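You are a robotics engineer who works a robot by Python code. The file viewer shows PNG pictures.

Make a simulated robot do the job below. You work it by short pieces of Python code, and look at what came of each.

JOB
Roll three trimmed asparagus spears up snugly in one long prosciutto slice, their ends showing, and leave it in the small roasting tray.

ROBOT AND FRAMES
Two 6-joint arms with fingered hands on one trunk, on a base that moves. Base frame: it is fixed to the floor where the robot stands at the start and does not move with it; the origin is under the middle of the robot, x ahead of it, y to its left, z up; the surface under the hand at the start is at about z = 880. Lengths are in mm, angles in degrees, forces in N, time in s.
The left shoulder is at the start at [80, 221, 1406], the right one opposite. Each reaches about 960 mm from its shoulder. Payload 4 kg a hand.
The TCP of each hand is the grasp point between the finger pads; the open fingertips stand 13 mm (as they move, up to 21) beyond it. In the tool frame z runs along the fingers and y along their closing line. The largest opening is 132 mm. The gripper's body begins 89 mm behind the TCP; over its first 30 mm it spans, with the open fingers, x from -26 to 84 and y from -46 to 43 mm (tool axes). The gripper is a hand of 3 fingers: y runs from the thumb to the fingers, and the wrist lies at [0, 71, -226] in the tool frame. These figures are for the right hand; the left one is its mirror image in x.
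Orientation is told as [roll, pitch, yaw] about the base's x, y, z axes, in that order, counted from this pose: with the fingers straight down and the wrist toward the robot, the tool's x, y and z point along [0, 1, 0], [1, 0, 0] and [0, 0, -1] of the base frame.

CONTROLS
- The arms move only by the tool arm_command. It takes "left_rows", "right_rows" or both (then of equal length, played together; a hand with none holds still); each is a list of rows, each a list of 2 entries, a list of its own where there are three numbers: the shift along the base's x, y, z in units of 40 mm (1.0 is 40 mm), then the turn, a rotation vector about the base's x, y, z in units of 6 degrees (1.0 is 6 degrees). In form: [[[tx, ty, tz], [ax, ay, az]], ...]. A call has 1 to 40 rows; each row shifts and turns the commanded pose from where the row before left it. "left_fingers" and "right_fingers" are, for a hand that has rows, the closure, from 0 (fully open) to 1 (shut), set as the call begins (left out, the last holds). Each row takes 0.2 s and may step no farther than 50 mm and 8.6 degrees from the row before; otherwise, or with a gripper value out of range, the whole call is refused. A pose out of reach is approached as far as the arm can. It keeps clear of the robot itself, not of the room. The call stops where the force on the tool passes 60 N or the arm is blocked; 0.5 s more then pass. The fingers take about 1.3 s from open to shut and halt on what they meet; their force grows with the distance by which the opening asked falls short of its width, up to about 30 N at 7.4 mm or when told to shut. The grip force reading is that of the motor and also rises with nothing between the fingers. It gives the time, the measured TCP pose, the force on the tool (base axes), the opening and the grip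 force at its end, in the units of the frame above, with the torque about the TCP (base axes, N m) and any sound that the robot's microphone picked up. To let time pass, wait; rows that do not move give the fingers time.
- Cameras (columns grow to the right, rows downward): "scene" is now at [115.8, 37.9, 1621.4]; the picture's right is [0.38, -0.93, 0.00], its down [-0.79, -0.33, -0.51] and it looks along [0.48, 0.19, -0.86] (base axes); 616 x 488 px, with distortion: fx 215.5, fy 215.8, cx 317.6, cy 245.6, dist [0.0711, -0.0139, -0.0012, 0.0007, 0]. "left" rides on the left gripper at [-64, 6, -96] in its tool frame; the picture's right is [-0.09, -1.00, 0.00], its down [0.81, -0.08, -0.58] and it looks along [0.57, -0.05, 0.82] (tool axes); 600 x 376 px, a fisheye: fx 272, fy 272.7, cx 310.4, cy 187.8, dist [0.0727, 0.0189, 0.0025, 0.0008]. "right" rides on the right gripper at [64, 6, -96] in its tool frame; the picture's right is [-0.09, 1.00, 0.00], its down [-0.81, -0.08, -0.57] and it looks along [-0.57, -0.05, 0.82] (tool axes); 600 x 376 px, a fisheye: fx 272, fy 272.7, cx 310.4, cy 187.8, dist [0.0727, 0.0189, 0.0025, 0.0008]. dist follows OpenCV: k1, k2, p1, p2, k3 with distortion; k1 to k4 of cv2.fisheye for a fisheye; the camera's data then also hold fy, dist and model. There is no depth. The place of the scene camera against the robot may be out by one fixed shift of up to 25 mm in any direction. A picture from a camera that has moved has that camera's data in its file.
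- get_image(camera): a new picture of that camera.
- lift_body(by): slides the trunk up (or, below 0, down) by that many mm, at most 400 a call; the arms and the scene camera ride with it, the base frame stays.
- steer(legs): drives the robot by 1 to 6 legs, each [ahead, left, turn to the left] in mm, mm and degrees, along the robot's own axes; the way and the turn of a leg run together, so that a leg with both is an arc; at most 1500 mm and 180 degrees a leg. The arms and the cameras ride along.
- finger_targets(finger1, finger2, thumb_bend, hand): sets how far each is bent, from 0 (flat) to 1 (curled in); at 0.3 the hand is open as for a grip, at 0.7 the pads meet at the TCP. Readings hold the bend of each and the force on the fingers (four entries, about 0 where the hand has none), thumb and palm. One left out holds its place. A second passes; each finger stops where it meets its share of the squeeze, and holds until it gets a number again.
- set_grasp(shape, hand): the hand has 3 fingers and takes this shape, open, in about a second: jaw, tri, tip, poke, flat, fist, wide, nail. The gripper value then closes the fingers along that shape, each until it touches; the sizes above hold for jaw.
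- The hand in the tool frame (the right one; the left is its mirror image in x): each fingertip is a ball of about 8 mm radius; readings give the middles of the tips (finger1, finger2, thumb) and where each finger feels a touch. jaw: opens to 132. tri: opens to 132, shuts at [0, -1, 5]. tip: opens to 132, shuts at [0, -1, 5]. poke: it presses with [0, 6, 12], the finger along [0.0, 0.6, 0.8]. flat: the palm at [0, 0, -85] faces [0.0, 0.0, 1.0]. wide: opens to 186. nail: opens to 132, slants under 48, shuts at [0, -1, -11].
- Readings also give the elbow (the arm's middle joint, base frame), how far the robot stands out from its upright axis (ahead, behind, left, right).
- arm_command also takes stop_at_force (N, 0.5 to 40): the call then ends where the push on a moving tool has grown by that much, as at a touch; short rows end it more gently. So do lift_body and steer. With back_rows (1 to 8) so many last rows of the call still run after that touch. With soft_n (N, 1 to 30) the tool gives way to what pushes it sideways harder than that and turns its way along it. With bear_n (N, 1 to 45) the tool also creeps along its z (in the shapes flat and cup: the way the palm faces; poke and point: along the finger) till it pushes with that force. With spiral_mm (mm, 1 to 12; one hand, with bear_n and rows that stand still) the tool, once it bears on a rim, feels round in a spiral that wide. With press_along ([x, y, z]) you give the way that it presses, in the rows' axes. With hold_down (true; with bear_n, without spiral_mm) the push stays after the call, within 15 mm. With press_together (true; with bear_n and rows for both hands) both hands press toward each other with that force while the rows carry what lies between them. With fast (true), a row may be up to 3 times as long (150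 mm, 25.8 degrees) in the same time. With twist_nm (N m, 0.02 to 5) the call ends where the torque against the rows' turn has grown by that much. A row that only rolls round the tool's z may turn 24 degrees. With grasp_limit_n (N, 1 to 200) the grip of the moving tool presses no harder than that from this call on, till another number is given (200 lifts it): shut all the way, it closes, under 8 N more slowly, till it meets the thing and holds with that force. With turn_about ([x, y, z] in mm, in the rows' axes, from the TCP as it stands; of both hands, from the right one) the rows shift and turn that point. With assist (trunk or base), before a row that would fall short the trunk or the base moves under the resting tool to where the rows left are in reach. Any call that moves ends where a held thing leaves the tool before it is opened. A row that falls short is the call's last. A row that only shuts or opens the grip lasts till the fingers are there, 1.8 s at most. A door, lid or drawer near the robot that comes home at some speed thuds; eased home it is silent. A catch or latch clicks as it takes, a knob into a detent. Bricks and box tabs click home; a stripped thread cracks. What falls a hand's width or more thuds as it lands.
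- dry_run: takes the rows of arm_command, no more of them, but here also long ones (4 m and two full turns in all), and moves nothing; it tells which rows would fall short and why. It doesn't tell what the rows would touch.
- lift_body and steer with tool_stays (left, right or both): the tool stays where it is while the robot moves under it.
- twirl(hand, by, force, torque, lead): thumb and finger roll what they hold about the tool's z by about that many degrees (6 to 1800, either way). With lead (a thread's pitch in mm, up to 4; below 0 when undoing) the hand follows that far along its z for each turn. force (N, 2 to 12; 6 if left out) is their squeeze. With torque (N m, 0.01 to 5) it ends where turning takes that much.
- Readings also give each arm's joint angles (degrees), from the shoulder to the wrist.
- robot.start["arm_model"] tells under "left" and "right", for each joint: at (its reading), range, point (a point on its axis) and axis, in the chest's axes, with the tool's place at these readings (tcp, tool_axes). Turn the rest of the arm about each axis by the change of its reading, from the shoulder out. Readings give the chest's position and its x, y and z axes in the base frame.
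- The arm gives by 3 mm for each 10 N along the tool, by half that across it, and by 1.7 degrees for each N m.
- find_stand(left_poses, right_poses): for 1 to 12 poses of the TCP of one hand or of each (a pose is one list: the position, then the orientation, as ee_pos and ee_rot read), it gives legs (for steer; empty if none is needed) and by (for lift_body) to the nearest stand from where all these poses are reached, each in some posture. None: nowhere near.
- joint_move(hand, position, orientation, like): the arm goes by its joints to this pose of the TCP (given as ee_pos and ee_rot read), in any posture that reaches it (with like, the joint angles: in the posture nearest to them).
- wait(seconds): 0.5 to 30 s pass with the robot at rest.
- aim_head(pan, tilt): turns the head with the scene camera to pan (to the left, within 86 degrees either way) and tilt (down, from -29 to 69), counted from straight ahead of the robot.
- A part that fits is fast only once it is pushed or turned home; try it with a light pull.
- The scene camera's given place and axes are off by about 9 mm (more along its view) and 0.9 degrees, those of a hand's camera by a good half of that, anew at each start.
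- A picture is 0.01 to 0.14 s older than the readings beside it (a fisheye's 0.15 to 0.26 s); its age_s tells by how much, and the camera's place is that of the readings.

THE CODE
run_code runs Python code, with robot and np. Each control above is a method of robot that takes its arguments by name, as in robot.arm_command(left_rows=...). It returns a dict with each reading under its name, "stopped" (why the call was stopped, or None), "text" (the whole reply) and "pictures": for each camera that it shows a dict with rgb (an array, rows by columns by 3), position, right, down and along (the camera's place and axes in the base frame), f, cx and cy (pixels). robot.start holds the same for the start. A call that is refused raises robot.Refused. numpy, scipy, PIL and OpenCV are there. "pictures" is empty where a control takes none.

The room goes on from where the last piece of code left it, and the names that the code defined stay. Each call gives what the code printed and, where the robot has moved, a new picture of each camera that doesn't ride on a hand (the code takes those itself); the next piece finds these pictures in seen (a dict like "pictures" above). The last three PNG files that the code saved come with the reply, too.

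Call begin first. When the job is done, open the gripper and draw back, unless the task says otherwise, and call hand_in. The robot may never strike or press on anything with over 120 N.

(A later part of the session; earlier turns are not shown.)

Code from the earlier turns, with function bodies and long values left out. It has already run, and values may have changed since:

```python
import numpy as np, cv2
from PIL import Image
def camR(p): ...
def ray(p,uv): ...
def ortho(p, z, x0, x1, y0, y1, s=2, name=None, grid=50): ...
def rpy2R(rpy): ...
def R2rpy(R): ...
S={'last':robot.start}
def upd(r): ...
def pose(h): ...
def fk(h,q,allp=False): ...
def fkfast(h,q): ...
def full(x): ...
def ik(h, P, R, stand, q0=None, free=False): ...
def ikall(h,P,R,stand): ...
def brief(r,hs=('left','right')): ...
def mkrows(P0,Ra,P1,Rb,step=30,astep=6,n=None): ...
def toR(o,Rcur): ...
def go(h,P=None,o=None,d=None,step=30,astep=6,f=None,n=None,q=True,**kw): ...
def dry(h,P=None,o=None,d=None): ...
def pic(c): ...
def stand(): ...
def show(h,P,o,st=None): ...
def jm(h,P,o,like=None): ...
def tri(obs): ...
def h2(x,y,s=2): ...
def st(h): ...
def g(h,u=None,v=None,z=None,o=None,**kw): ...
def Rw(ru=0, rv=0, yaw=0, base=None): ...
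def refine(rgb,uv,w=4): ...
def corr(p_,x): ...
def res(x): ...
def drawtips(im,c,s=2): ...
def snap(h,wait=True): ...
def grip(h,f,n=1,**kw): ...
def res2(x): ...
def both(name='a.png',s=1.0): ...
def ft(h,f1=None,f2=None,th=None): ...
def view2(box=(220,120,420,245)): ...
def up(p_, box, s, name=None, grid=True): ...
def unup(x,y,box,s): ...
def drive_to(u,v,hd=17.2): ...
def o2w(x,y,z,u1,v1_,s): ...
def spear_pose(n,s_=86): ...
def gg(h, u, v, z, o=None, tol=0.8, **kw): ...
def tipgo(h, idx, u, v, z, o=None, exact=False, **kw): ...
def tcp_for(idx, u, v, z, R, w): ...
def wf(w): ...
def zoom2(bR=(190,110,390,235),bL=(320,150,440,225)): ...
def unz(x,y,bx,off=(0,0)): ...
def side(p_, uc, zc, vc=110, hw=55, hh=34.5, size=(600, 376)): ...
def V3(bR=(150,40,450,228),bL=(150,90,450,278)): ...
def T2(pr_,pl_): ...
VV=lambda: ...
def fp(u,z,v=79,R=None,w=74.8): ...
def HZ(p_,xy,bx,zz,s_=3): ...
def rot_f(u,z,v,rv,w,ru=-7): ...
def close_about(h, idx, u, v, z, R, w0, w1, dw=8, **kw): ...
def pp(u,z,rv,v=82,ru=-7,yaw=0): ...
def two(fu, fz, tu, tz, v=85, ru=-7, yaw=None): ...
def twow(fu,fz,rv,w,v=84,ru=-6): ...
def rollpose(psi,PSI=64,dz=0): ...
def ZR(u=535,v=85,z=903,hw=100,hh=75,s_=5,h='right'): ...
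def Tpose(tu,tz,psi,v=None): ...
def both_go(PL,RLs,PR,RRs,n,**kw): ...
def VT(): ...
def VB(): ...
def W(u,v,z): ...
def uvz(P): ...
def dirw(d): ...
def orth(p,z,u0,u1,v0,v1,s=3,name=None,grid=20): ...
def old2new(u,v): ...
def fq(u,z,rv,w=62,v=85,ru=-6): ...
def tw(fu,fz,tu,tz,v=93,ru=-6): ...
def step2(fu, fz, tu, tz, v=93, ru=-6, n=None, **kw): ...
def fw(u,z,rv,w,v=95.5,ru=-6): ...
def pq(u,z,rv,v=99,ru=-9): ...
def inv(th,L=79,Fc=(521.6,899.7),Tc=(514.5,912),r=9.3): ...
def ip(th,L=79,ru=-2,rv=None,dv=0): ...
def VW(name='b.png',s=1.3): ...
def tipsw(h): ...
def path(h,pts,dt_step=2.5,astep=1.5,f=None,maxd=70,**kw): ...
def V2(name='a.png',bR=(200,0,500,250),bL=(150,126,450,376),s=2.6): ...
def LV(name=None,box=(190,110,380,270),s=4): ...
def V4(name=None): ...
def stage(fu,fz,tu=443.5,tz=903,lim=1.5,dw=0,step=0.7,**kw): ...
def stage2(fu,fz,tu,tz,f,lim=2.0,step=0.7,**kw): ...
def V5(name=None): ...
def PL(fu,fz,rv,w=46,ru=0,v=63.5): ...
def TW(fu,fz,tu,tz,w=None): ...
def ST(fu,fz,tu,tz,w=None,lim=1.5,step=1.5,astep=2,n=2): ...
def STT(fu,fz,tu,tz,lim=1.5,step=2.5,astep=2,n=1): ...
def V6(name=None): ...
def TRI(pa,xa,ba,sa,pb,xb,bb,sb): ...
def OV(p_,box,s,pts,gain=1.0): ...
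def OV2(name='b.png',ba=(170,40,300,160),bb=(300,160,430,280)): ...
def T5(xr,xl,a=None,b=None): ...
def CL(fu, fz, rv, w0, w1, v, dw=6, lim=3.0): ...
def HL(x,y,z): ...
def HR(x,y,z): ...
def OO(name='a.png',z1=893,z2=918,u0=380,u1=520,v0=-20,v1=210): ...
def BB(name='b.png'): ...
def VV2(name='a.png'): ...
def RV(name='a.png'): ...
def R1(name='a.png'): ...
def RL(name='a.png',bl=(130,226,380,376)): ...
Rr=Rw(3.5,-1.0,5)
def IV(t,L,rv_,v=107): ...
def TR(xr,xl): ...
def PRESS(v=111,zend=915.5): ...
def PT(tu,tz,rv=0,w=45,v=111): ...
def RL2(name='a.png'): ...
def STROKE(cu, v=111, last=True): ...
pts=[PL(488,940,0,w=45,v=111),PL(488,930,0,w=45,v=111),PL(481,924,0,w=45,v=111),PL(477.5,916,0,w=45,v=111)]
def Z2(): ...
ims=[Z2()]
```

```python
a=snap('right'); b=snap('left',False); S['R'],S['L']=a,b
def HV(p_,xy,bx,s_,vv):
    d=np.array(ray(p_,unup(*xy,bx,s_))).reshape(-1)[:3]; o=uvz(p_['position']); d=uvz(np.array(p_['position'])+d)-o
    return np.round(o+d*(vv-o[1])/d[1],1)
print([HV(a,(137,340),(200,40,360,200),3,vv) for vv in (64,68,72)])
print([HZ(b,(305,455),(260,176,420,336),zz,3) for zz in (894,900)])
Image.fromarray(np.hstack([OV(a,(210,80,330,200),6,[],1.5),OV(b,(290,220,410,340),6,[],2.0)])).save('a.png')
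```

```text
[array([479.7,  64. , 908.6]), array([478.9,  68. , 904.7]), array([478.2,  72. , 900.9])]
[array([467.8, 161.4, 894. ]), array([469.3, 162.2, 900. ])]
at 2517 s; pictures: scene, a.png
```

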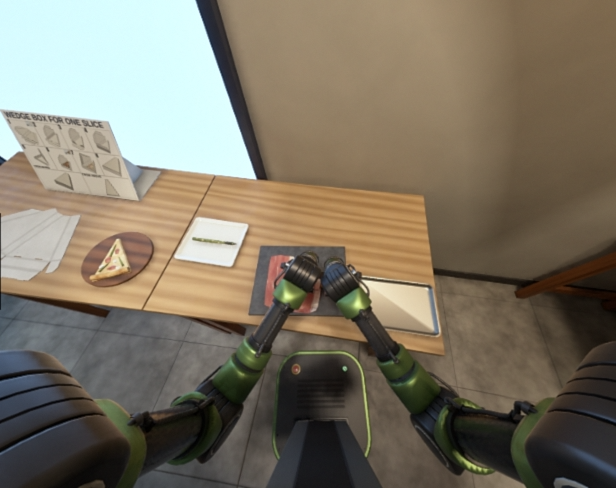

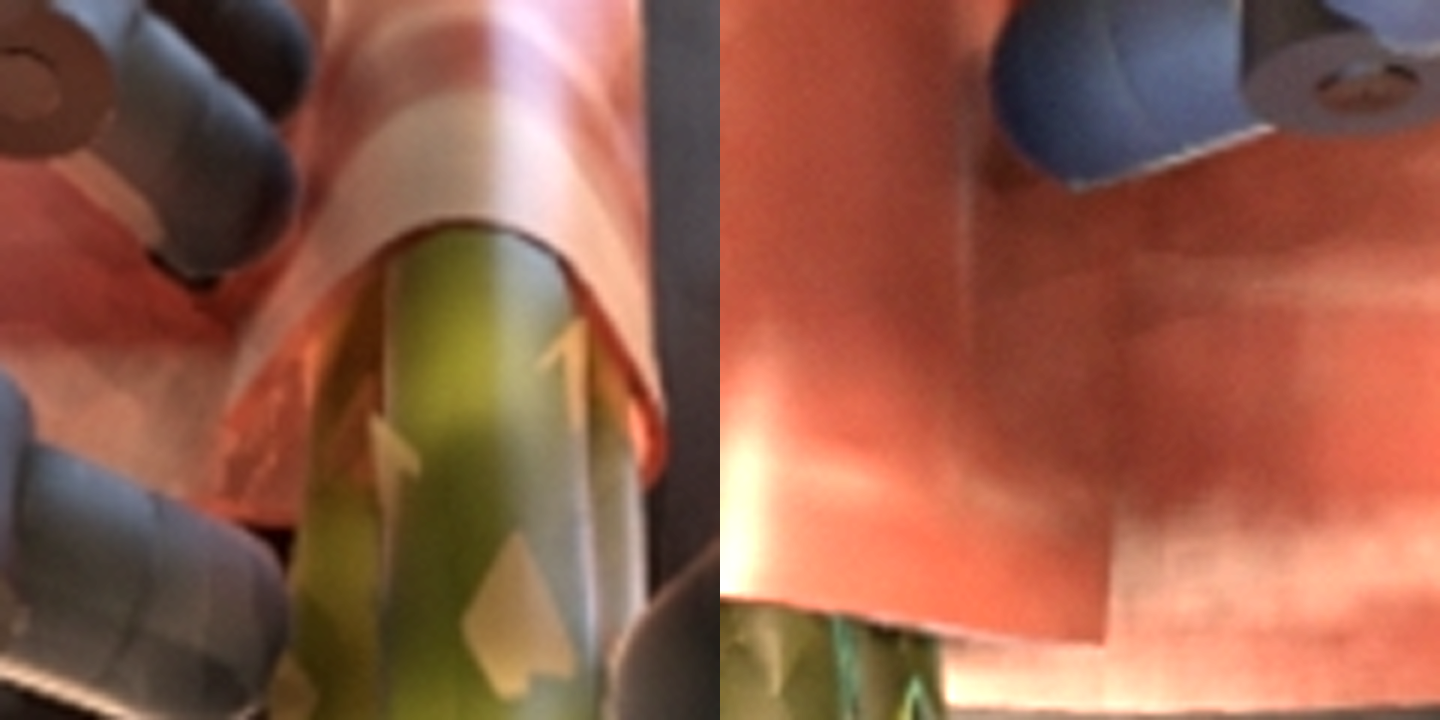

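```python
r=path('left',[PL(470,913,0,w=45,v=111),PL(462,918,0,w=45,v=111)],dt_step=2.5)
r=path('left',[PL(452,918,0,w=66,v=111)],dt_step=2.5,f=wf(66))
r=path('right',[(501.5,38,909.3,Rr)],dt_step=1); st('right')
RL2()
```

```text
left uvz [493.1 111.9 924.6] rot [-0.3, 0.1, -169.6] F [0.  0.1 0.7] w 44.0 gf 0.0 ff [0.0, 0.0, 0.0, 0.1, 0.0, 0.1] 
   tips [[462.0, 124.4, 919.5], [461.8, 99.6, 918.2], [525.1, 111.6, 920.5]] q [-35, -10, 0, 120, -19, -74, -152] 
left uvz [492.9 111.5 921.7] rot [0.4, -0.5, -169.6] F [-0.6 -1.  -0.6] w 64.7 gf 0.0 ff [0.0, 0.1, 0.0, 0.0, 0.1, 0.0] 
   tips [[452.1, 123.3, 916.0], [452.5, 100.1, 916.7], [534.3, 110.9, 917.2]] q [-35, -10, 0, 120, -18, -74, -153] 
right uvz [502.6  37.7 910. ] rot [-3.0, 0.9, -164.6] F [ 0.3 -0.6  1.5] w 26.1 gf 4.7 ff [1.5, 2.4, 0.0, 0.1, 4.1, 0.0] 
   tips [[481.0, 24.7, 902.8], [482.5, 48.0, 905.6], [522.0, 39.2, 907.7]] q [-35, -11, 0, 118, -22, -72, -142] 
right uvz [502.6  37.7 910. ] rot [-3.0, 0.9, -164.6] F [ 0.3 -0.6  1.5] w 26.1 gf 4.7 ff [1.5, 2.4, 0.0, 0.1, 4.1, 0.0] 
   tips [[481.0, 24.7, 902.8], [482.5, 48.0, 905.6], [522.0, 39.2, 907.7]] q [-35, -11, 0, 118, -22, -72, -142]
at 2526 s; pictures: scene, a.png
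```

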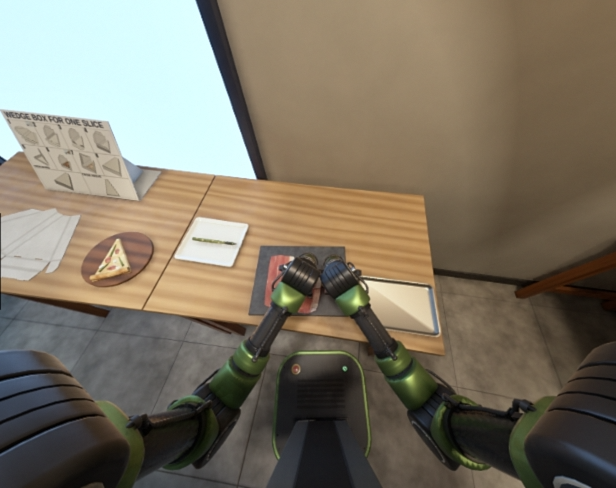

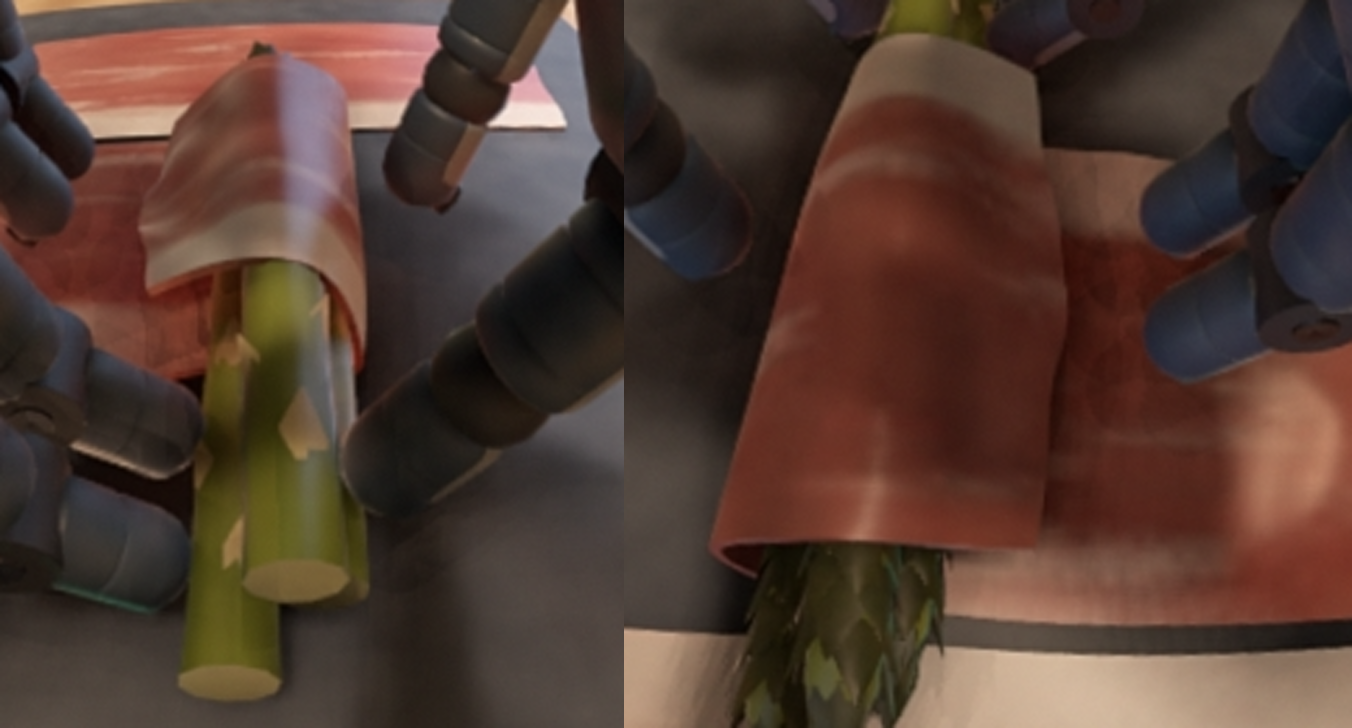

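```python
r=path('left',[PL(430,960,0,w=66,v=111),PL(410,975,0,w=66,v=118)],dt_step=5)
a=snap('right'); b=snap('left',False); S['R'],S['L']=a,b
i2=np.array(orth(b,893,370,550,0,210,s=3.5)); i1=np.array(orth(a,893,370,550,0,210,s=3.5))
Image.fromarray(np.hstack([i1,i2])).save('a.png'); st('right')
```

```text
left uvz [449.6 118.6 977.9] rot [-0.4, 0.3, -169.3] F [-0.4 -0.4 -0.3] w 65.3 gf 0.0 ff [0.1, 0.1, 0.1, 0.0, 0.1, 0.1] 
   tips [[408.9, 130.3, 971.8], [409.4, 107.1, 972.2], [491.2, 118.3, 974.0]] q [-38, -13, 0, 132, -20, -84, -152] 
right uvz [502.6  37.6 910.1] rot [-3.0, 0.9, -164.6] F [ 1.1 -0.5  1.1] w 25.6 gf 5.6 ff [1.2, 2.7, 0.0, 0.0, 4.3, 0.0] 
   tips [[481.7, 24.4, 903.8], [482.2, 48.2, 905.9], [521.9, 39.1, 907.8]] q [-35, -11, 0, 118, -22, -72, -142]
at 2534 s; pictures: scene, a.png
```

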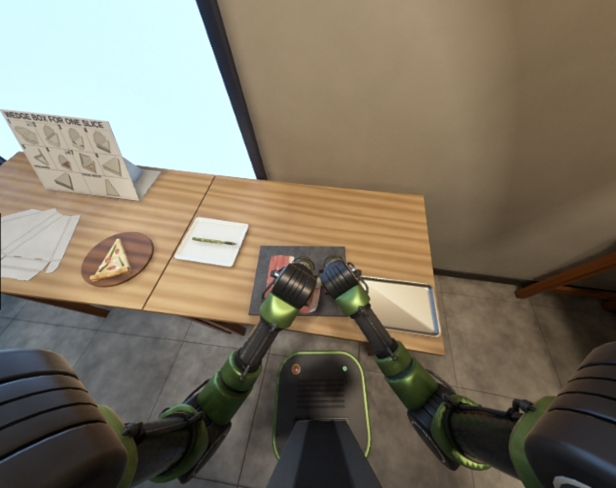

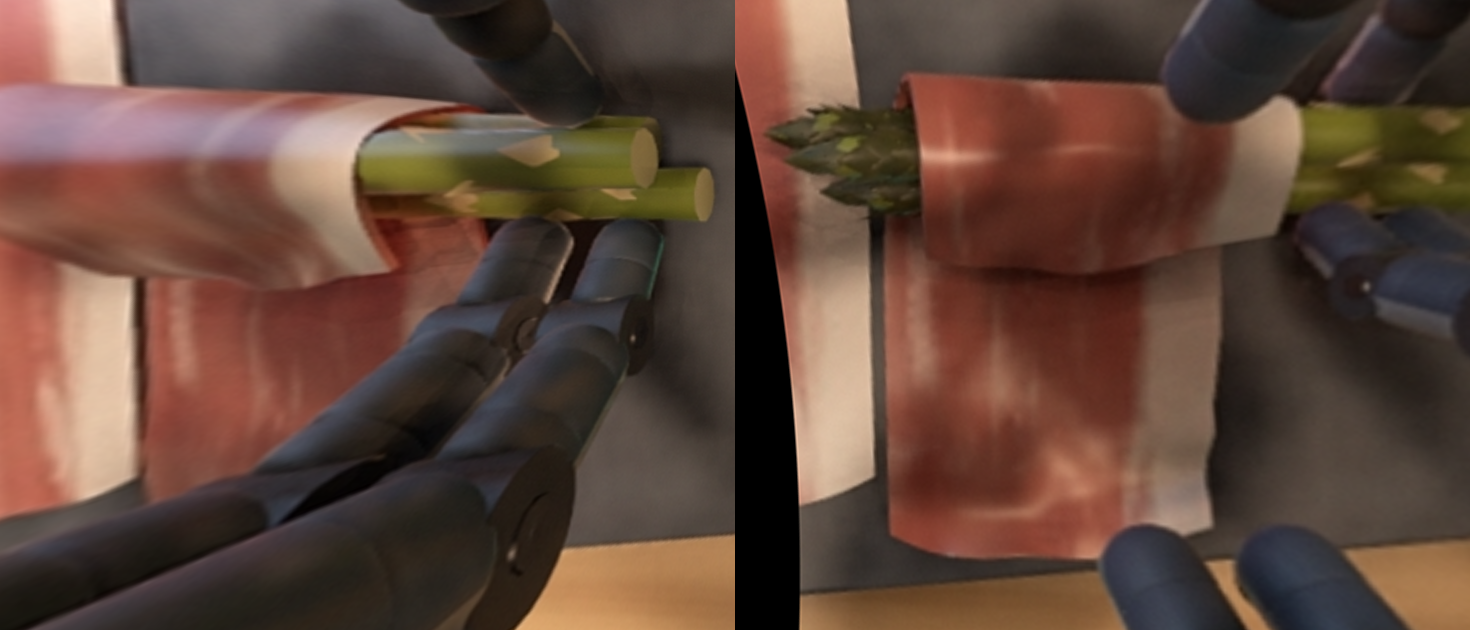

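```python
r=path('left',[PL(455,945,0,w=60,v=120),PL(474,928,0,w=60,v=120)],dt_step=4,f=wf(60),grasp_limit_n=1.0)
r=path('left',[PL(474,918,0,w=60,v=120),PL(475,910,0,w=60,v=120)],dt_step=2); st('left')
def ZZ(name='a.png'):
    a=snap('right'); b=snap('left',False); S['R'],S['L']=a,b
    Image.fromarray(np.hstack([OV(a,(200,50,350,200),4.4,[],1.3),OV(b,(220,140,420,340),3.3,[],1.8)])).save(name)
ZZ('b.png')
r=path('left',[PL(477.5,905,0,w=60,v=120)],dt_step=1.2,stop_at_force=3); st('left'); st('right')
ZZ()
```

```text
left uvz [513.9 118.8 933.1] rot [0.1, 0.2, -169.2] F [-0.9  0.3  0.1] w 60.3 gf 0.1 ff [0.1, 0.1, 0.0, 0.0, 0.0, 0.0] 
   tips [[475.8, 130.6, 928.3], [475.9, 107.0, 928.5], [553.2, 119.2, 929.1]] q [-32, -7, 0, 119, -17, -75, -155] 
left uvz [513.3 121.  914.8] rot [0.2, -0.4, -169.7] F [-0.2  0.2  0.1] w 60.3 gf 0.1 ff [0.0, 0.1, 0.0, 0.0, 0.0, 0.1] 
   tips [[475.3, 133.2, 910.4], [475.2, 109.6, 910.6], [552.5, 121.1, 910.4]] q [-32, -8, 0, 117, -16, -72, -155] 
left uvz [513.3 121.  914.8] rot [0.2, -0.4, -169.7] F [-0.2  0.2  0.1] w 60.3 gf 0.1 ff [0.0, 0.1, 0.0, 0.0, 0.0, 0.1] 
   tips [[475.3, 133.2, 910.4], [475.2, 109.6, 910.6], [552.5, 121.1, 910.4]] q [-32, -8, 0, 117, -16, -72, -155] 
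left uvz [515.2 119.5 912. ] rot [-0.3, 0.1, -169.7] F [-0.3 -0.5  0.4] w 60.3 gf 0.0 ff [0.0, 0.0, 0.0, 0.0, 0.0, 0.0] 
   tips [[477.1, 131.6, 907.4], [477.1, 108.0, 907.4], [554.4, 119.6, 908.0]] q [-32, -8, 0, 116, -17, -72, -155] 
left uvz [515.2 119.5 912. ] rot [-0.3, 0.1, -169.7] F [-0.3 -0.5  0.4] w 60.3 gf 0.0 ff [0.0, 0.0, 0.0, 0.0, 0.0, 0.0] 
   tips [[477.1, 131.6, 907.4], [477.1, 108.0, 907.4], [554.4, 119.6, 908.0]] q [-32, -8, 0, 116, -17, -72, -155] 
right uvz [502.8  37.6 910.1] rot [-3.0, 0.9, -164.6] F [-0.1 -0.5  2. ] w 25.6 gf 4.9 ff [1.3, 2.7, 0.1, 0.0, 4.1, 0.1] 
   tips [[481.9, 24.3, 903.8], [482.4, 48.2, 905.9], [522.1, 39.1, 907.8]] q [-35, -11, 0, 118, -22, -72, -142]
at 2547 s; pictures: scene, b.png, a.png
```

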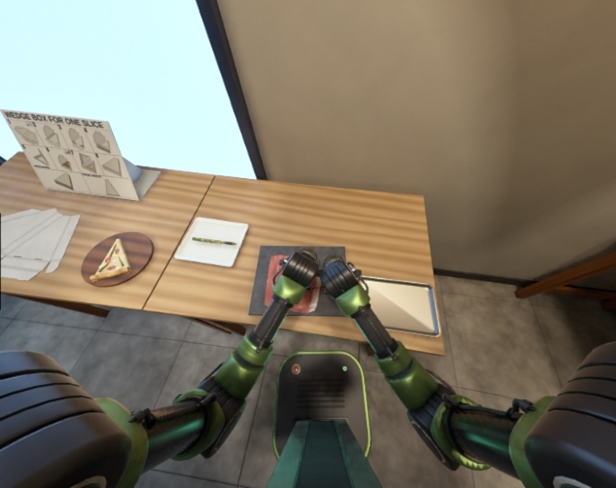

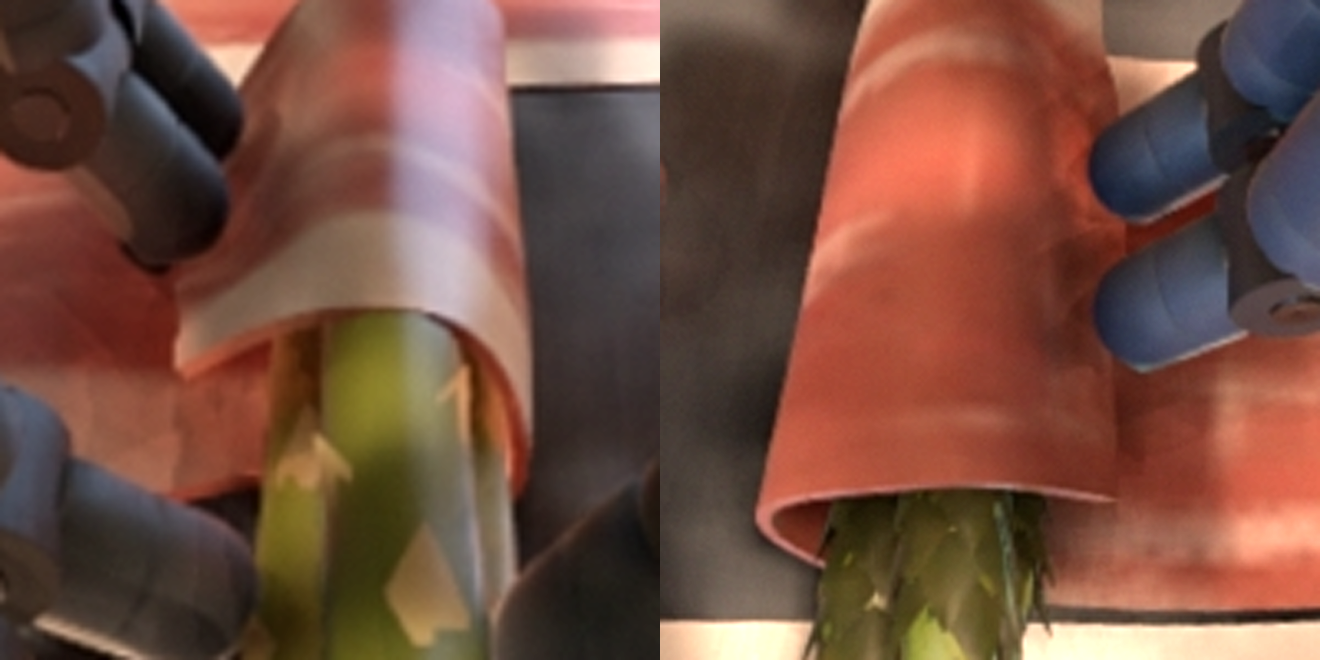

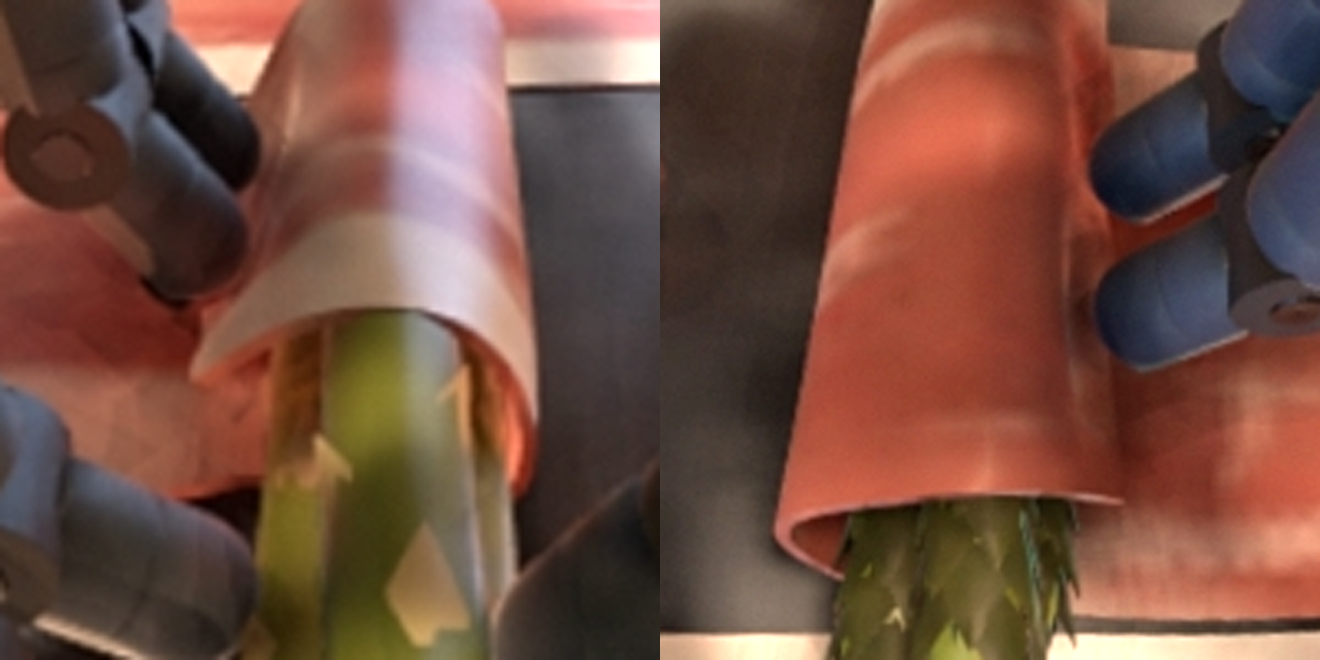

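```python
r=path('left',[PL(480,906,0,w=60,v=120)],dt_step=1,stop_at_force=3); st('left')
YL=-4
Rr=Rw(3.5,-1.0,1)
p=PL(488.6,906,0,w=60,v=120)
both_go(p[:3],p[3],(505.2,37.6,910.6),Rr,10)
ZZ()
```

```text
left uvz [518.3 119.6 910.5] rot [0.0, 0.0, -169.2] F [-0.6  1.1 -0.1] w 60.3 gf 0.0 ff [0.1, 0.0, 0.0, 0.0, 0.0, 0.0] 
   tips [[480.1, 131.4, 905.9], [480.2, 107.8, 906.0], [557.5, 120.0, 906.4]] q [-32, -7, 0, 115, -17, -71, -155] 
left uvz [518.3 119.6 910.5] rot [0.0, 0.0, -169.2] F [-0.6  1.1 -0.1] w 60.3 gf 0.0 ff [0.1, 0.0, 0.0, 0.0, 0.0, 0.0] 
   tips [[480.1, 131.4, 905.9], [480.2, 107.8, 906.0], [557.5, 120.0, 906.4]] q [-32, -7, 0, 115, -17, -71, -155] 
left uvz [526.6 117.9 909. ] rot [0.2, -0.1, -173.6] F [-0.1 -0.1 -0.1] w 60.2 gf 0.0 ff [0.1, 0.0, 0.1, 0.0, 0.1, 0.0] 
   tips [[489.4, 132.5, 904.4], [487.7, 109.0, 904.6], [565.7, 115.3, 904.8]] q [-30, -6, 0, 114, -13, -70, -160] 
right uvz [503.1  37.4 910.8] rot [-3.7, 0.9, -168.1] F [ 1.3 -1.1  1.4] w 25.3 gf 5.8 ff [1.6, 2.1, 0.0, 0.1, 4.7, 0.0] 
   tips [[481.5, 25.5, 904.3], [484.2, 49.9, 906.6], [522.6, 37.7, 908.5]] q [-35, -11, 0, 118, -24, -74, -138]
at 2554 s; pictures: scene, a.png
```

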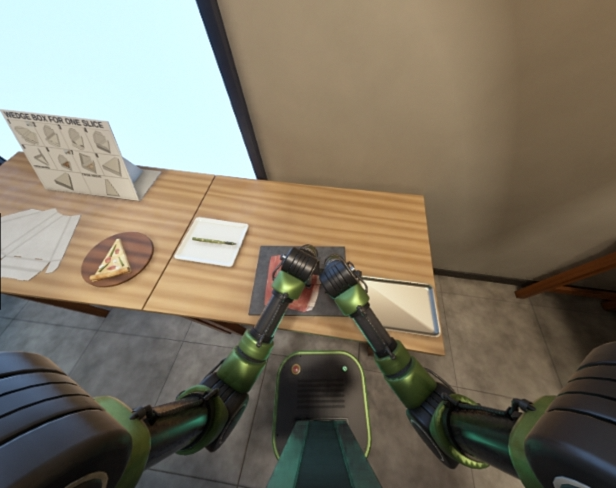

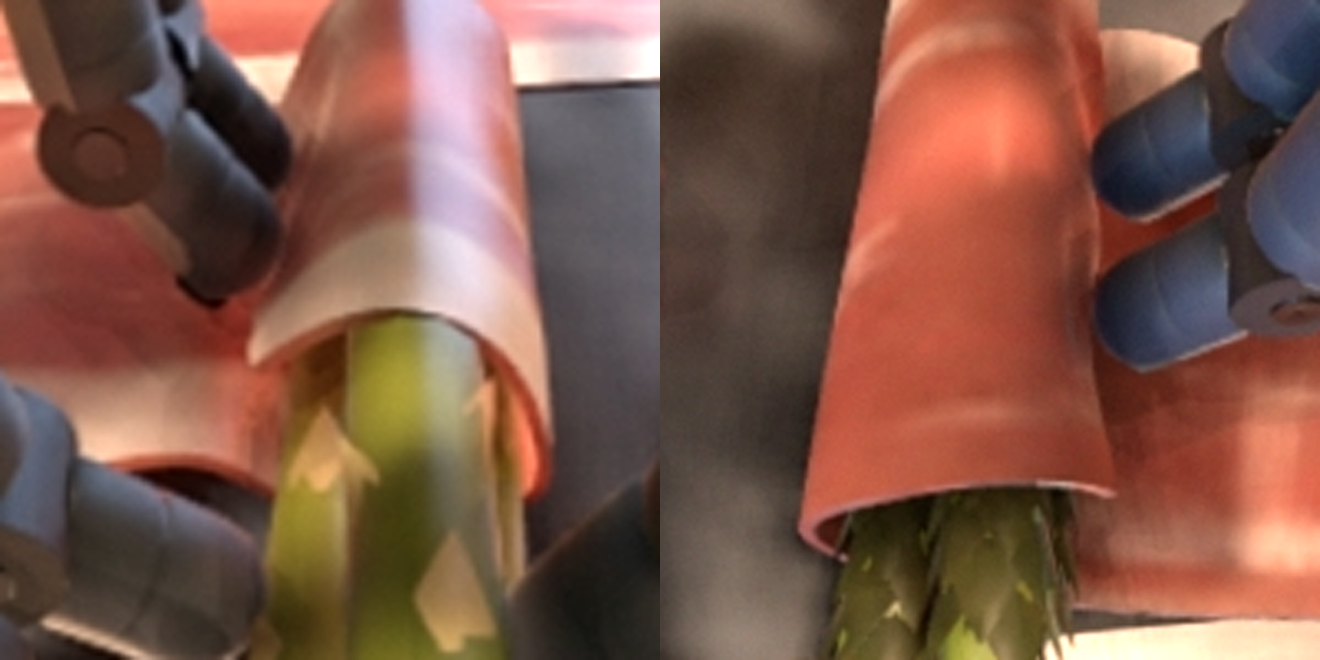

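```python
r=path('left',[PL(486,910,0,w=60,v=120),PL(472,920,0,w=60,v=120)],dt_step=2)
YL=0
r=path('left',[PL(440,960,0,w=60,v=120),PL(420,975,0,w=60,v=120)],dt_step=5)
r=path('right',[(503.2,37.5,908.6,Rr)],dt_step=0.6,stop_at_force=3.5); st('right')
def TOP(name='a.png',u0=370,u1=550):
    a=snap('right'); b=snap('left',False); S['R'],S['L']=a,b
    i2=np.array(orth(b,893,u0,u1,0,210,s=3.5)); i1=up(a,(180,20,420,300),1); i1=cv2.resize(i1,(int(240*i2.shape[0]/280),i2.shape[0]),interpolation=cv2.INTER_CUBIC)
    Image.fromarray(np.hstack([i1,i2])).save(name)
TOP()
```

```text
left uvz [510.7 117.2 927. ] rot [0.2, 0.0, -173.6] F [ 0.3 -0.2 -0.2] w 60.2 gf 0.1 ff [0.1, 0.0, 0.0, 0.1, 0.0, 0.0] 
   tips [[473.5, 131.8, 922.4], [471.9, 108.3, 922.5], [549.8, 114.5, 922.9]] q [-32, -8, 0, 119, -14, -73, -160] 
left uvz [456.3 119.6 979.9] rot [-0.1, 0.2, -169.6] F [-0.8 -0.4  1.2] w 60.2 gf 0.1 ff [0.0, 0.0, 0.1, 0.0, 0.0, 0.1] 
   tips [[418.3, 131.7, 975.2], [418.2, 108.1, 975.2], [495.5, 119.7, 975.9]] q [-37, -12, 0, 132, -19, -84, -154] 
right uvz [503.4  37.3 910.4] rot [-3.7, 0.8, -168.5] F [-0.   0.5  3.8] w 25.4 gf 5.4 ff [1.9, 3.0, 0.0, 0.0, 5.2, 0.0] 
   tips [[482.7, 25.3, 904.7], [484.6, 50.0, 906.3], [522.9, 37.5, 908.1]] q [-35, -11, 0, 118, -24, -74, -138] 
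right uvz [503.4  37.3 910.4] rot [-3.7, 0.8, -168.5] F [-0.   0.5  3.8] w 25.4 gf 5.4 ff [1.9, 3.0, 0.0, 0.0, 5.2, 0.0] 
   tips [[482.7, 25.3, 904.7], [484.6, 50.0, 906.3], [522.9, 37.5, 908.1]] q [-35, -11, 0, 118, -24, -74, -138]
at 2567 s; pictures: scene, a.png
```

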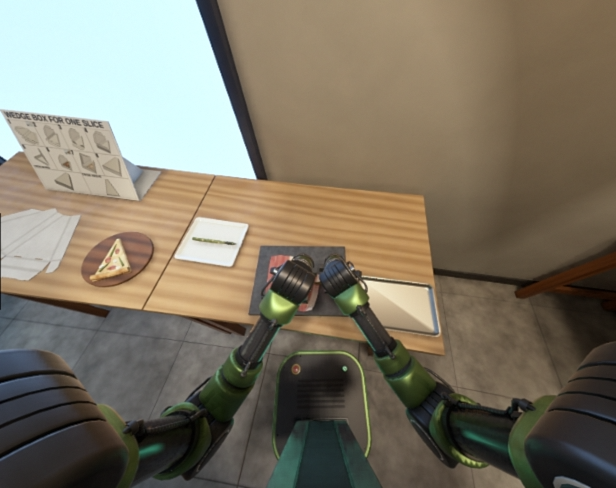

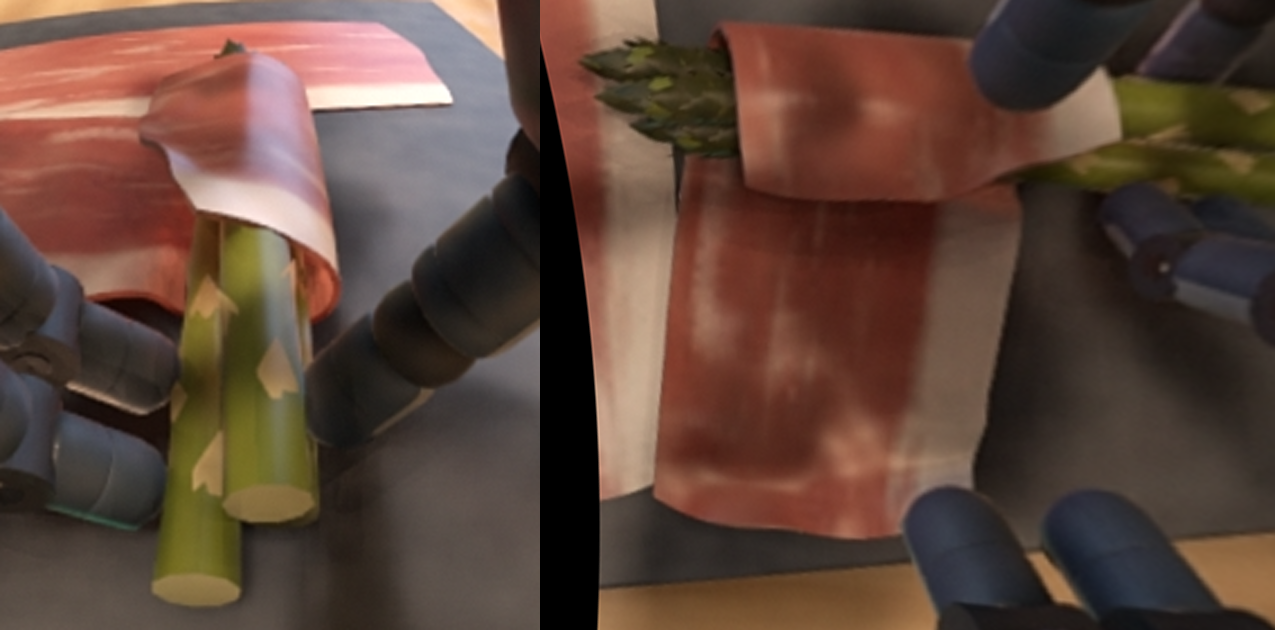

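```python
Rr=Rw(0,2.0,1)
r=path('right',[(503.4,37.5,910.6,pose('right')[1])],dt_step=1)
grip('right',wf(29.5),n=2,grasp_limit_n=5.5); st('right')
r=path('right',[(503.6,37.5,907.8,Rr)],dt_step=0.8,astep=0.8,stop_at_force=3); st('right')
grip('right',0.9,n=4,grasp_limit_n=5.5); st('right')
TOP()
```

```text
right uvz [503.4  37.6 910.3] rot [-3.7, 0.8, -168.6] F [ 0.2 -1.6  4.2] w 25.4 gf 5.7 ff [1.8, 2.8, 0.0, 0.1, 5.7, 0.1] 
   tips [[482.7, 25.7, 904.8], [484.5, 50.2, 906.2], [522.8, 37.7, 908.0]] q [-35, -11, 0, 118, -24, -74, -138] 
right uvz [503.2  37.6 911. ] rot [-3.7, 0.8, -168.5] F [ 0.5 -1.2  0.9] w 28.9 gf 0.0 ff [0.1, 0.2, 0.0, 0.1, 0.3, 0.0] 
   tips [[480.6, 26.2, 905.2], [483.2, 49.8, 906.6], [523.9, 38.4, 908.0]] q [-35, -11, 0, 118, -24, -74, -138] 
right uvz [504.1  37.2 906.1] rot [0.2, -1.7, -168.6] F [-0.4  1.1  3.8] w 30.2 gf 0.0 ff [3.0, 0.8, 0.0, 0.0, 2.1, 0.1] 
   tips [[481.4, 25.5, 902.0], [484.2, 49.0, 902.2], [524.7, 37.7, 902.2]] q [-36, -8, 0, 115, -25, -78, -140] 
right uvz [504.1  37.2 906.1] rot [0.2, -1.7, -168.6] F [-0.4  1.1  3.8] w 30.2 gf 0.0 ff [3.0, 0.8, 0.0, 0.0, 2.1, 0.1] 
   tips [[481.4, 25.5, 902.0], [484.2, 49.0, 902.2], [524.7, 37.7, 902.2]] q [-36, -8, 0, 115, -25, -78, -140] 
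right uvz [504.2  37.2 906.4] rot [0.2, -1.7, -168.6] F [0.9 1.1 2.7] w 27.8 gf 5.5 ff [1.9, 1.8, 0.1, 0.1, 6.4, 0.0] 
   tips [[482.4, 24.6, 901.7], [484.8, 49.5, 901.4], [524.8, 37.7, 902.5]] q [-36, -8, 0, 115, -25, -78, -140] STOP stopped in row 3 (right hand): the held thing left the tool; the commanded pose is now the measured one
at 2576 s; pictures: scene, a.png
```

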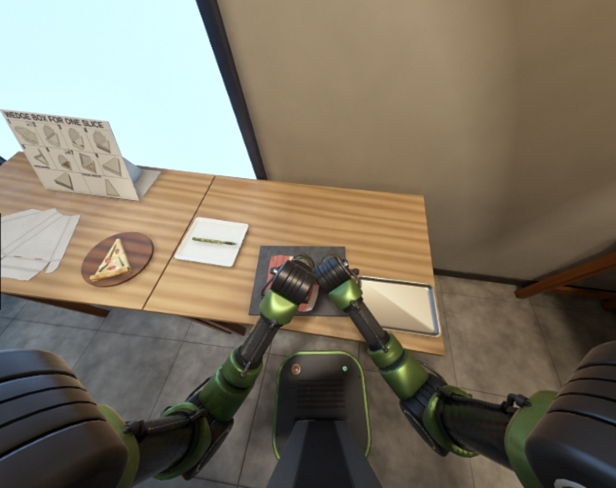

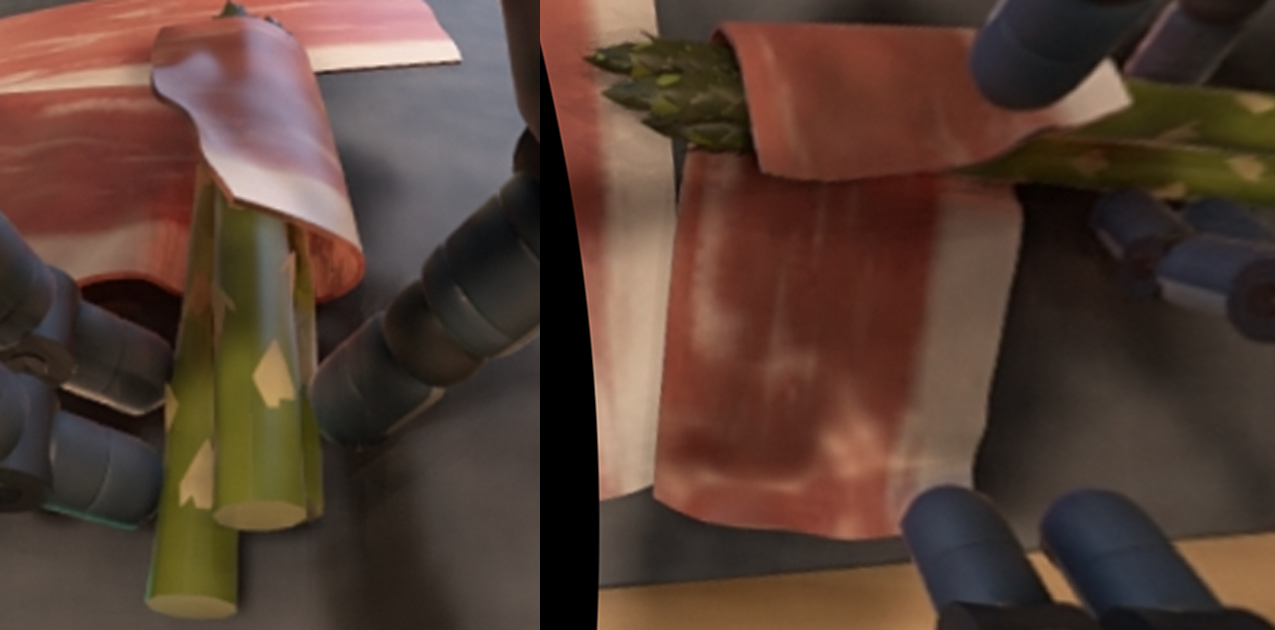

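```python
YL=-4
r=path('left',[PL(470,962,-10,w=60,v=118),PL(510,948,-10,w=60,v=118)],dt_step=10,astep=3)
r=path('left',[PL(507,934,-10,w=60,v=118),PL(498,927.5,-10,w=60,v=118),PL(492,920,-10,w=60,v=118)],dt_step=3)
r=path('right',[(504.2,37.3,908.2,Rr)],dt_step=1); st('right')
ZZ()
```

```text
left uvz [546.6 115.8 959.9] rot [0.1, 10.0, -173.8] F [0.2 0.3 0.1] w 60.2 gf 0.1 ff [0.1, 0.1, 0.1, 0.0, 0.1, 0.0] 
   tips [[510.9, 130.5, 948.7], [509.1, 107.0, 948.9], [585.9, 113.0, 962.7]] q [-32, -8, 0, 121, -17, -66, -160] 
left uvz [530.3 114.4 932.1] rot [0.0, 10.0, -173.2] F [ 0.2  0.1 -0.2] w 60.2 gf 0.1 ff [0.0, 0.0, 0.0, 0.0, 0.0, 0.0] 
   tips [[494.4, 128.8, 921.0], [492.9, 105.2, 921.1], [569.6, 112.1, 934.9]] q [-33, -11, 0, 120, -20, -62, -155] 
right uvz [505.1  36.6 908.3] rot [0.2, -1.7, -168.6] F [ 0.1 -0.1  3.4] w 26.5 gf 5.5 ff [2.1, 2.5, 0.0, 0.0, 4.7, 0.0] 
   tips [[483.6, 24.4, 903.5], [485.7, 48.9, 903.3], [525.0, 37.1, 905.0]] q [-36, -8, 0, 116, -25, -78, -140] STOP stopped in row 2 (right hand): the held thing left the tool; the commanded pose is now the measured one
right uvz [505.1  36.6 908.3] rot [0.2, -1.7, -168.6] F [ 0.1 -0.1  3.4] w 26.5 gf 5.5 ff [2.1, 2.5, 0.0, 0.0, 4.7, 0.0] 
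   tips [[483.6, 24.4, 903.5], [485.7, 48.9, 903.3], [525.0, 37.1, 905.0]] q [-36, -8, 0, 116, -25, -78, -140] STOP stopped in row 2 (right hand): the held thing left the tool; the commanded pose is now the measured one
at 2585 s; pictures: scene, a.png
```

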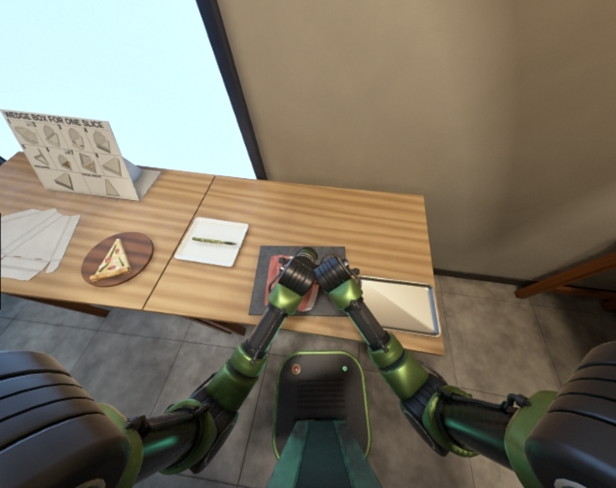

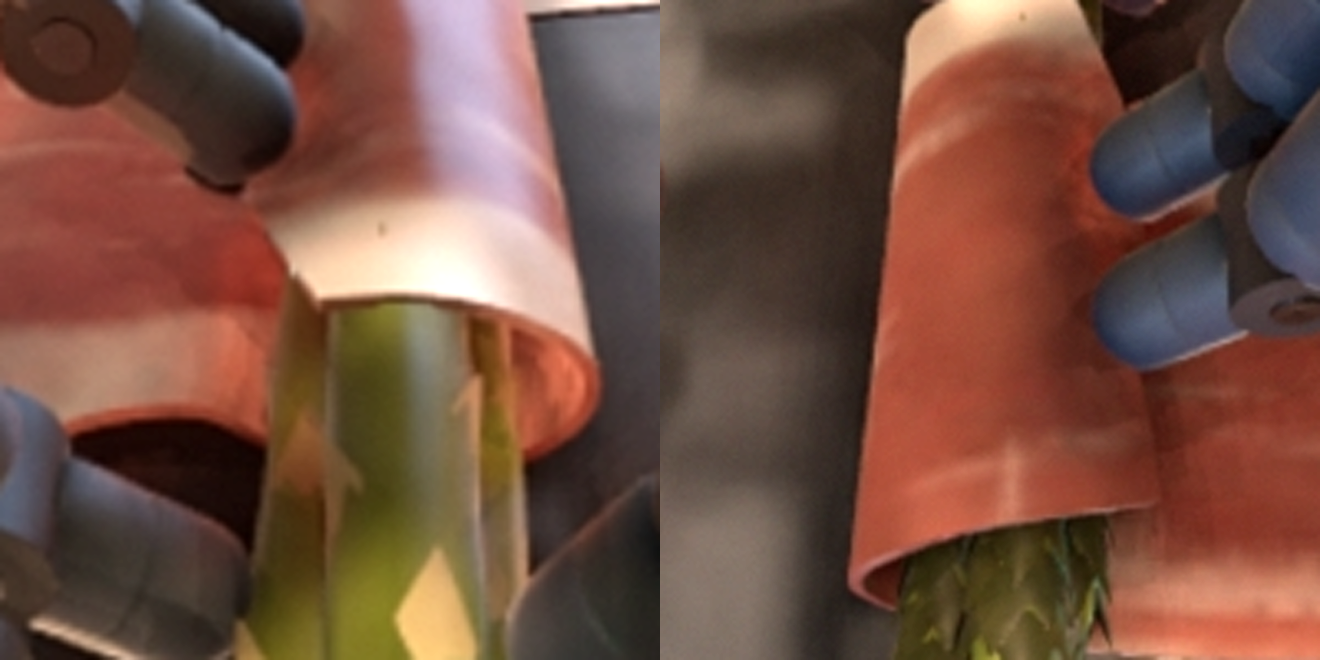

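```python
grip('right',wf(29.5),n=2,grasp_limit_n=3); st('right')
r=path('right',[(504.6,37.0,906.6,Rr)],dt_step=0.8); st('right')
grip('right',0.9,n=5,grasp_limit_n=3); st('right')
upd(robot.wait(seconds=1)); st('right'); print(S['last']['right_mean force'],S['last']['right_touch'])
ZZ()
```

```text
right uvz [505.4  36.7 907.8] rot [0.2, -1.7, -168.6] F [ 0.5 -0.2  0.8] w 29.4 gf 0.1 ff [0.2, 0.2, 0.0, 0.0, 1.0, 0.0] 
   tips [[481.9, 23.8, 902.2], [484.1, 47.8, 903.7], [527.6, 36.4, 904.0]] q [-36, -8, 0, 116, -25, -78, -140] 
right uvz [503.7  36.8 907.2] rot [0.2, -1.7, -168.7] F [1.  0.  1.8] w 29.8 gf 0.2 ff [1.2, 0.1, 0.1, 0.0, 1.4, 0.0] 
   tips [[480.1, 23.9, 901.6], [482.4, 48.0, 903.1], [525.9, 36.5, 903.4]] q [-36, -8, 0, 116, -25, -78, -140] 
right uvz [503.7  36.8 907.2] rot [0.2, -1.7, -168.7] F [1.  0.  1.8] w 29.8 gf 0.2 ff [1.2, 0.1, 0.1, 0.0, 1.4, 0.0] 
   tips [[480.1, 23.9, 901.6], [482.4, 48.0, 903.1], [525.9, 36.5, 903.4]] q [-36, -8, 0, 116, -25, -78, -140] 
right uvz [504.2  36.8 907.6] rot [0.2, -1.7, -168.7] F [ 1.8 -0.3  2.2] w 28.0 gf 3.0 ff [1.3, 0.7, 0.0, 0.0, 4.3, 0.1] 
   tips [[483.5, 24.1, 903.0], [484.5, 48.5, 902.4], [526.4, 38.0, 903.5]] q [-36, -8, 0, 116, -25, -78, -140] 
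right uvz [504.1  36.8 907.5] rot [0.2, -1.7, -168.7] F [ 0.8 -0.   3.3] w 27.5 gf 2.9 ff [1.2, 0.5, 0.0, 0.0, 3.9, 0.0] 
   tips [[482.4, 24.5, 903.0], [484.4, 48.5, 902.3], [526.3, 38.0, 903.4]] q [-36, -8, 0, 116, -25, -78, -140] 
[0.97, -0.19, 2.37] [[12.3, 15.2, 4.6], [-10.7, 12.3, 5.4], [-1.2, -18.8, 8.5]]
at 2594 s; pictures: scene, a.png
```

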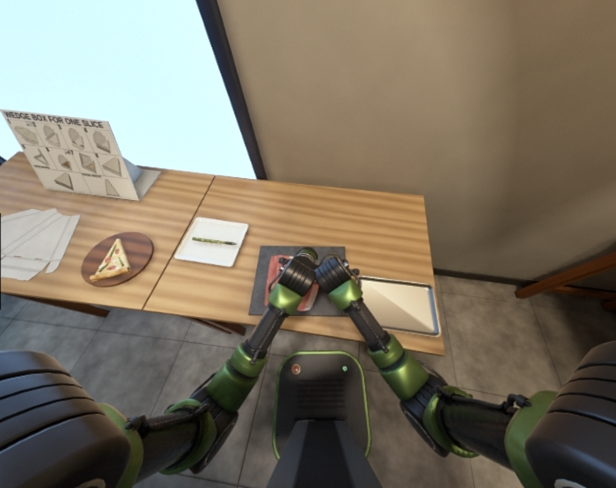

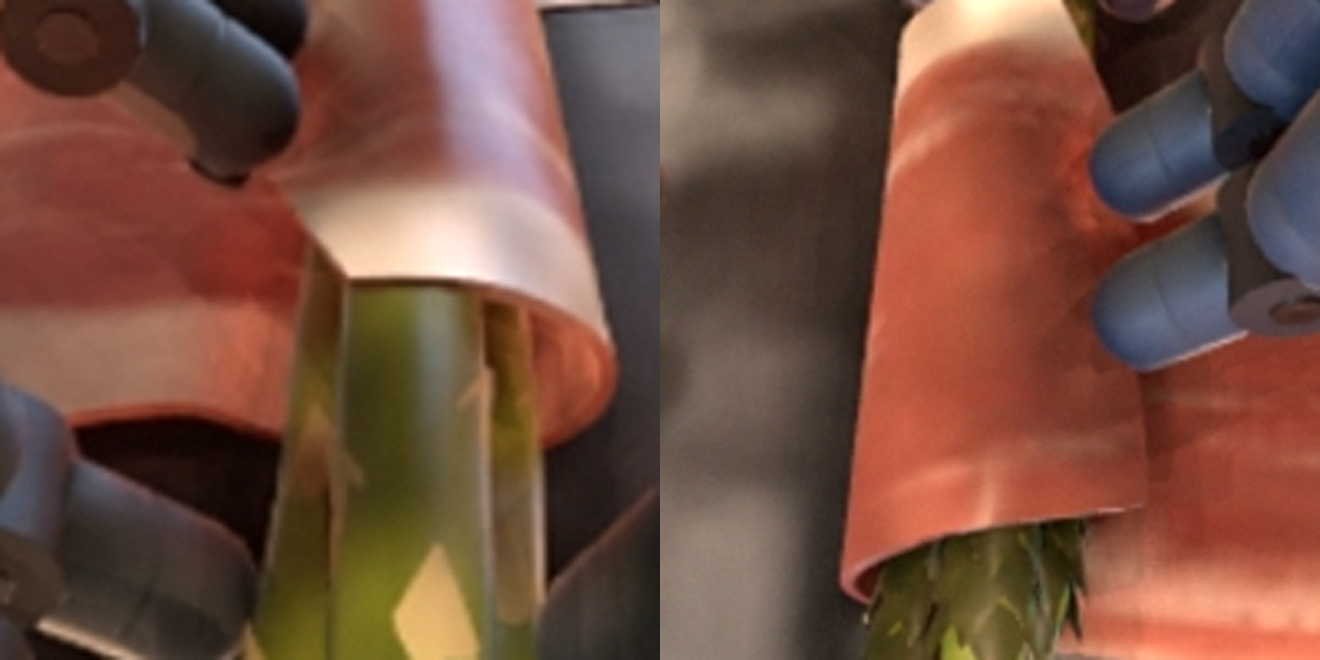

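```python
Rr=Rw(0.5,-1.3,1)
r=path('right',[(504.4,37.0,908.4,Rr)],dt_step=0.8,astep=0.8); 
upd(robot.wait(seconds=1.5)); st('right'); print(S['last']['right_mean force'],S['last']['right_touch'])
ZZ()
```

```text
right uvz [504.6  37.7 906.9] rot [-0.5, 0.9, -168.3] F [-0.9  0.2  1.5] w 26.1 gf 2.7 ff [2.3, 1.2, 0.0, 0.1, 2.5, 0.0] 
   tips [[483.4, 25.7, 902.6], [485.1, 49.4, 901.0], [526.3, 38.2, 902.9]] q [-37, -10, 0, 116, -27, -76, -138] 
right uvz [504.6  37.7 907. ] rot [-0.5, 1.0, -168.3] F [-1.1 -0.5  1.1] w 26.1 gf 3.0 ff [2.2, 1.4, 0.0, 0.0, 2.6, 0.0] 
   tips [[483.4, 25.7, 902.6], [485.1, 49.4, 901.1], [526.3, 38.2, 903.1]] q [-37, -10, 0, 116, -27, -76, -138] 
[-0.34, -0.28, 1.5] [[12.5, 16.3, 8.1], [-10.0, 14.5, 8.1], [-1.3, -15.0, 5.7]]
at 2600 s; pictures: scene, a.png
```

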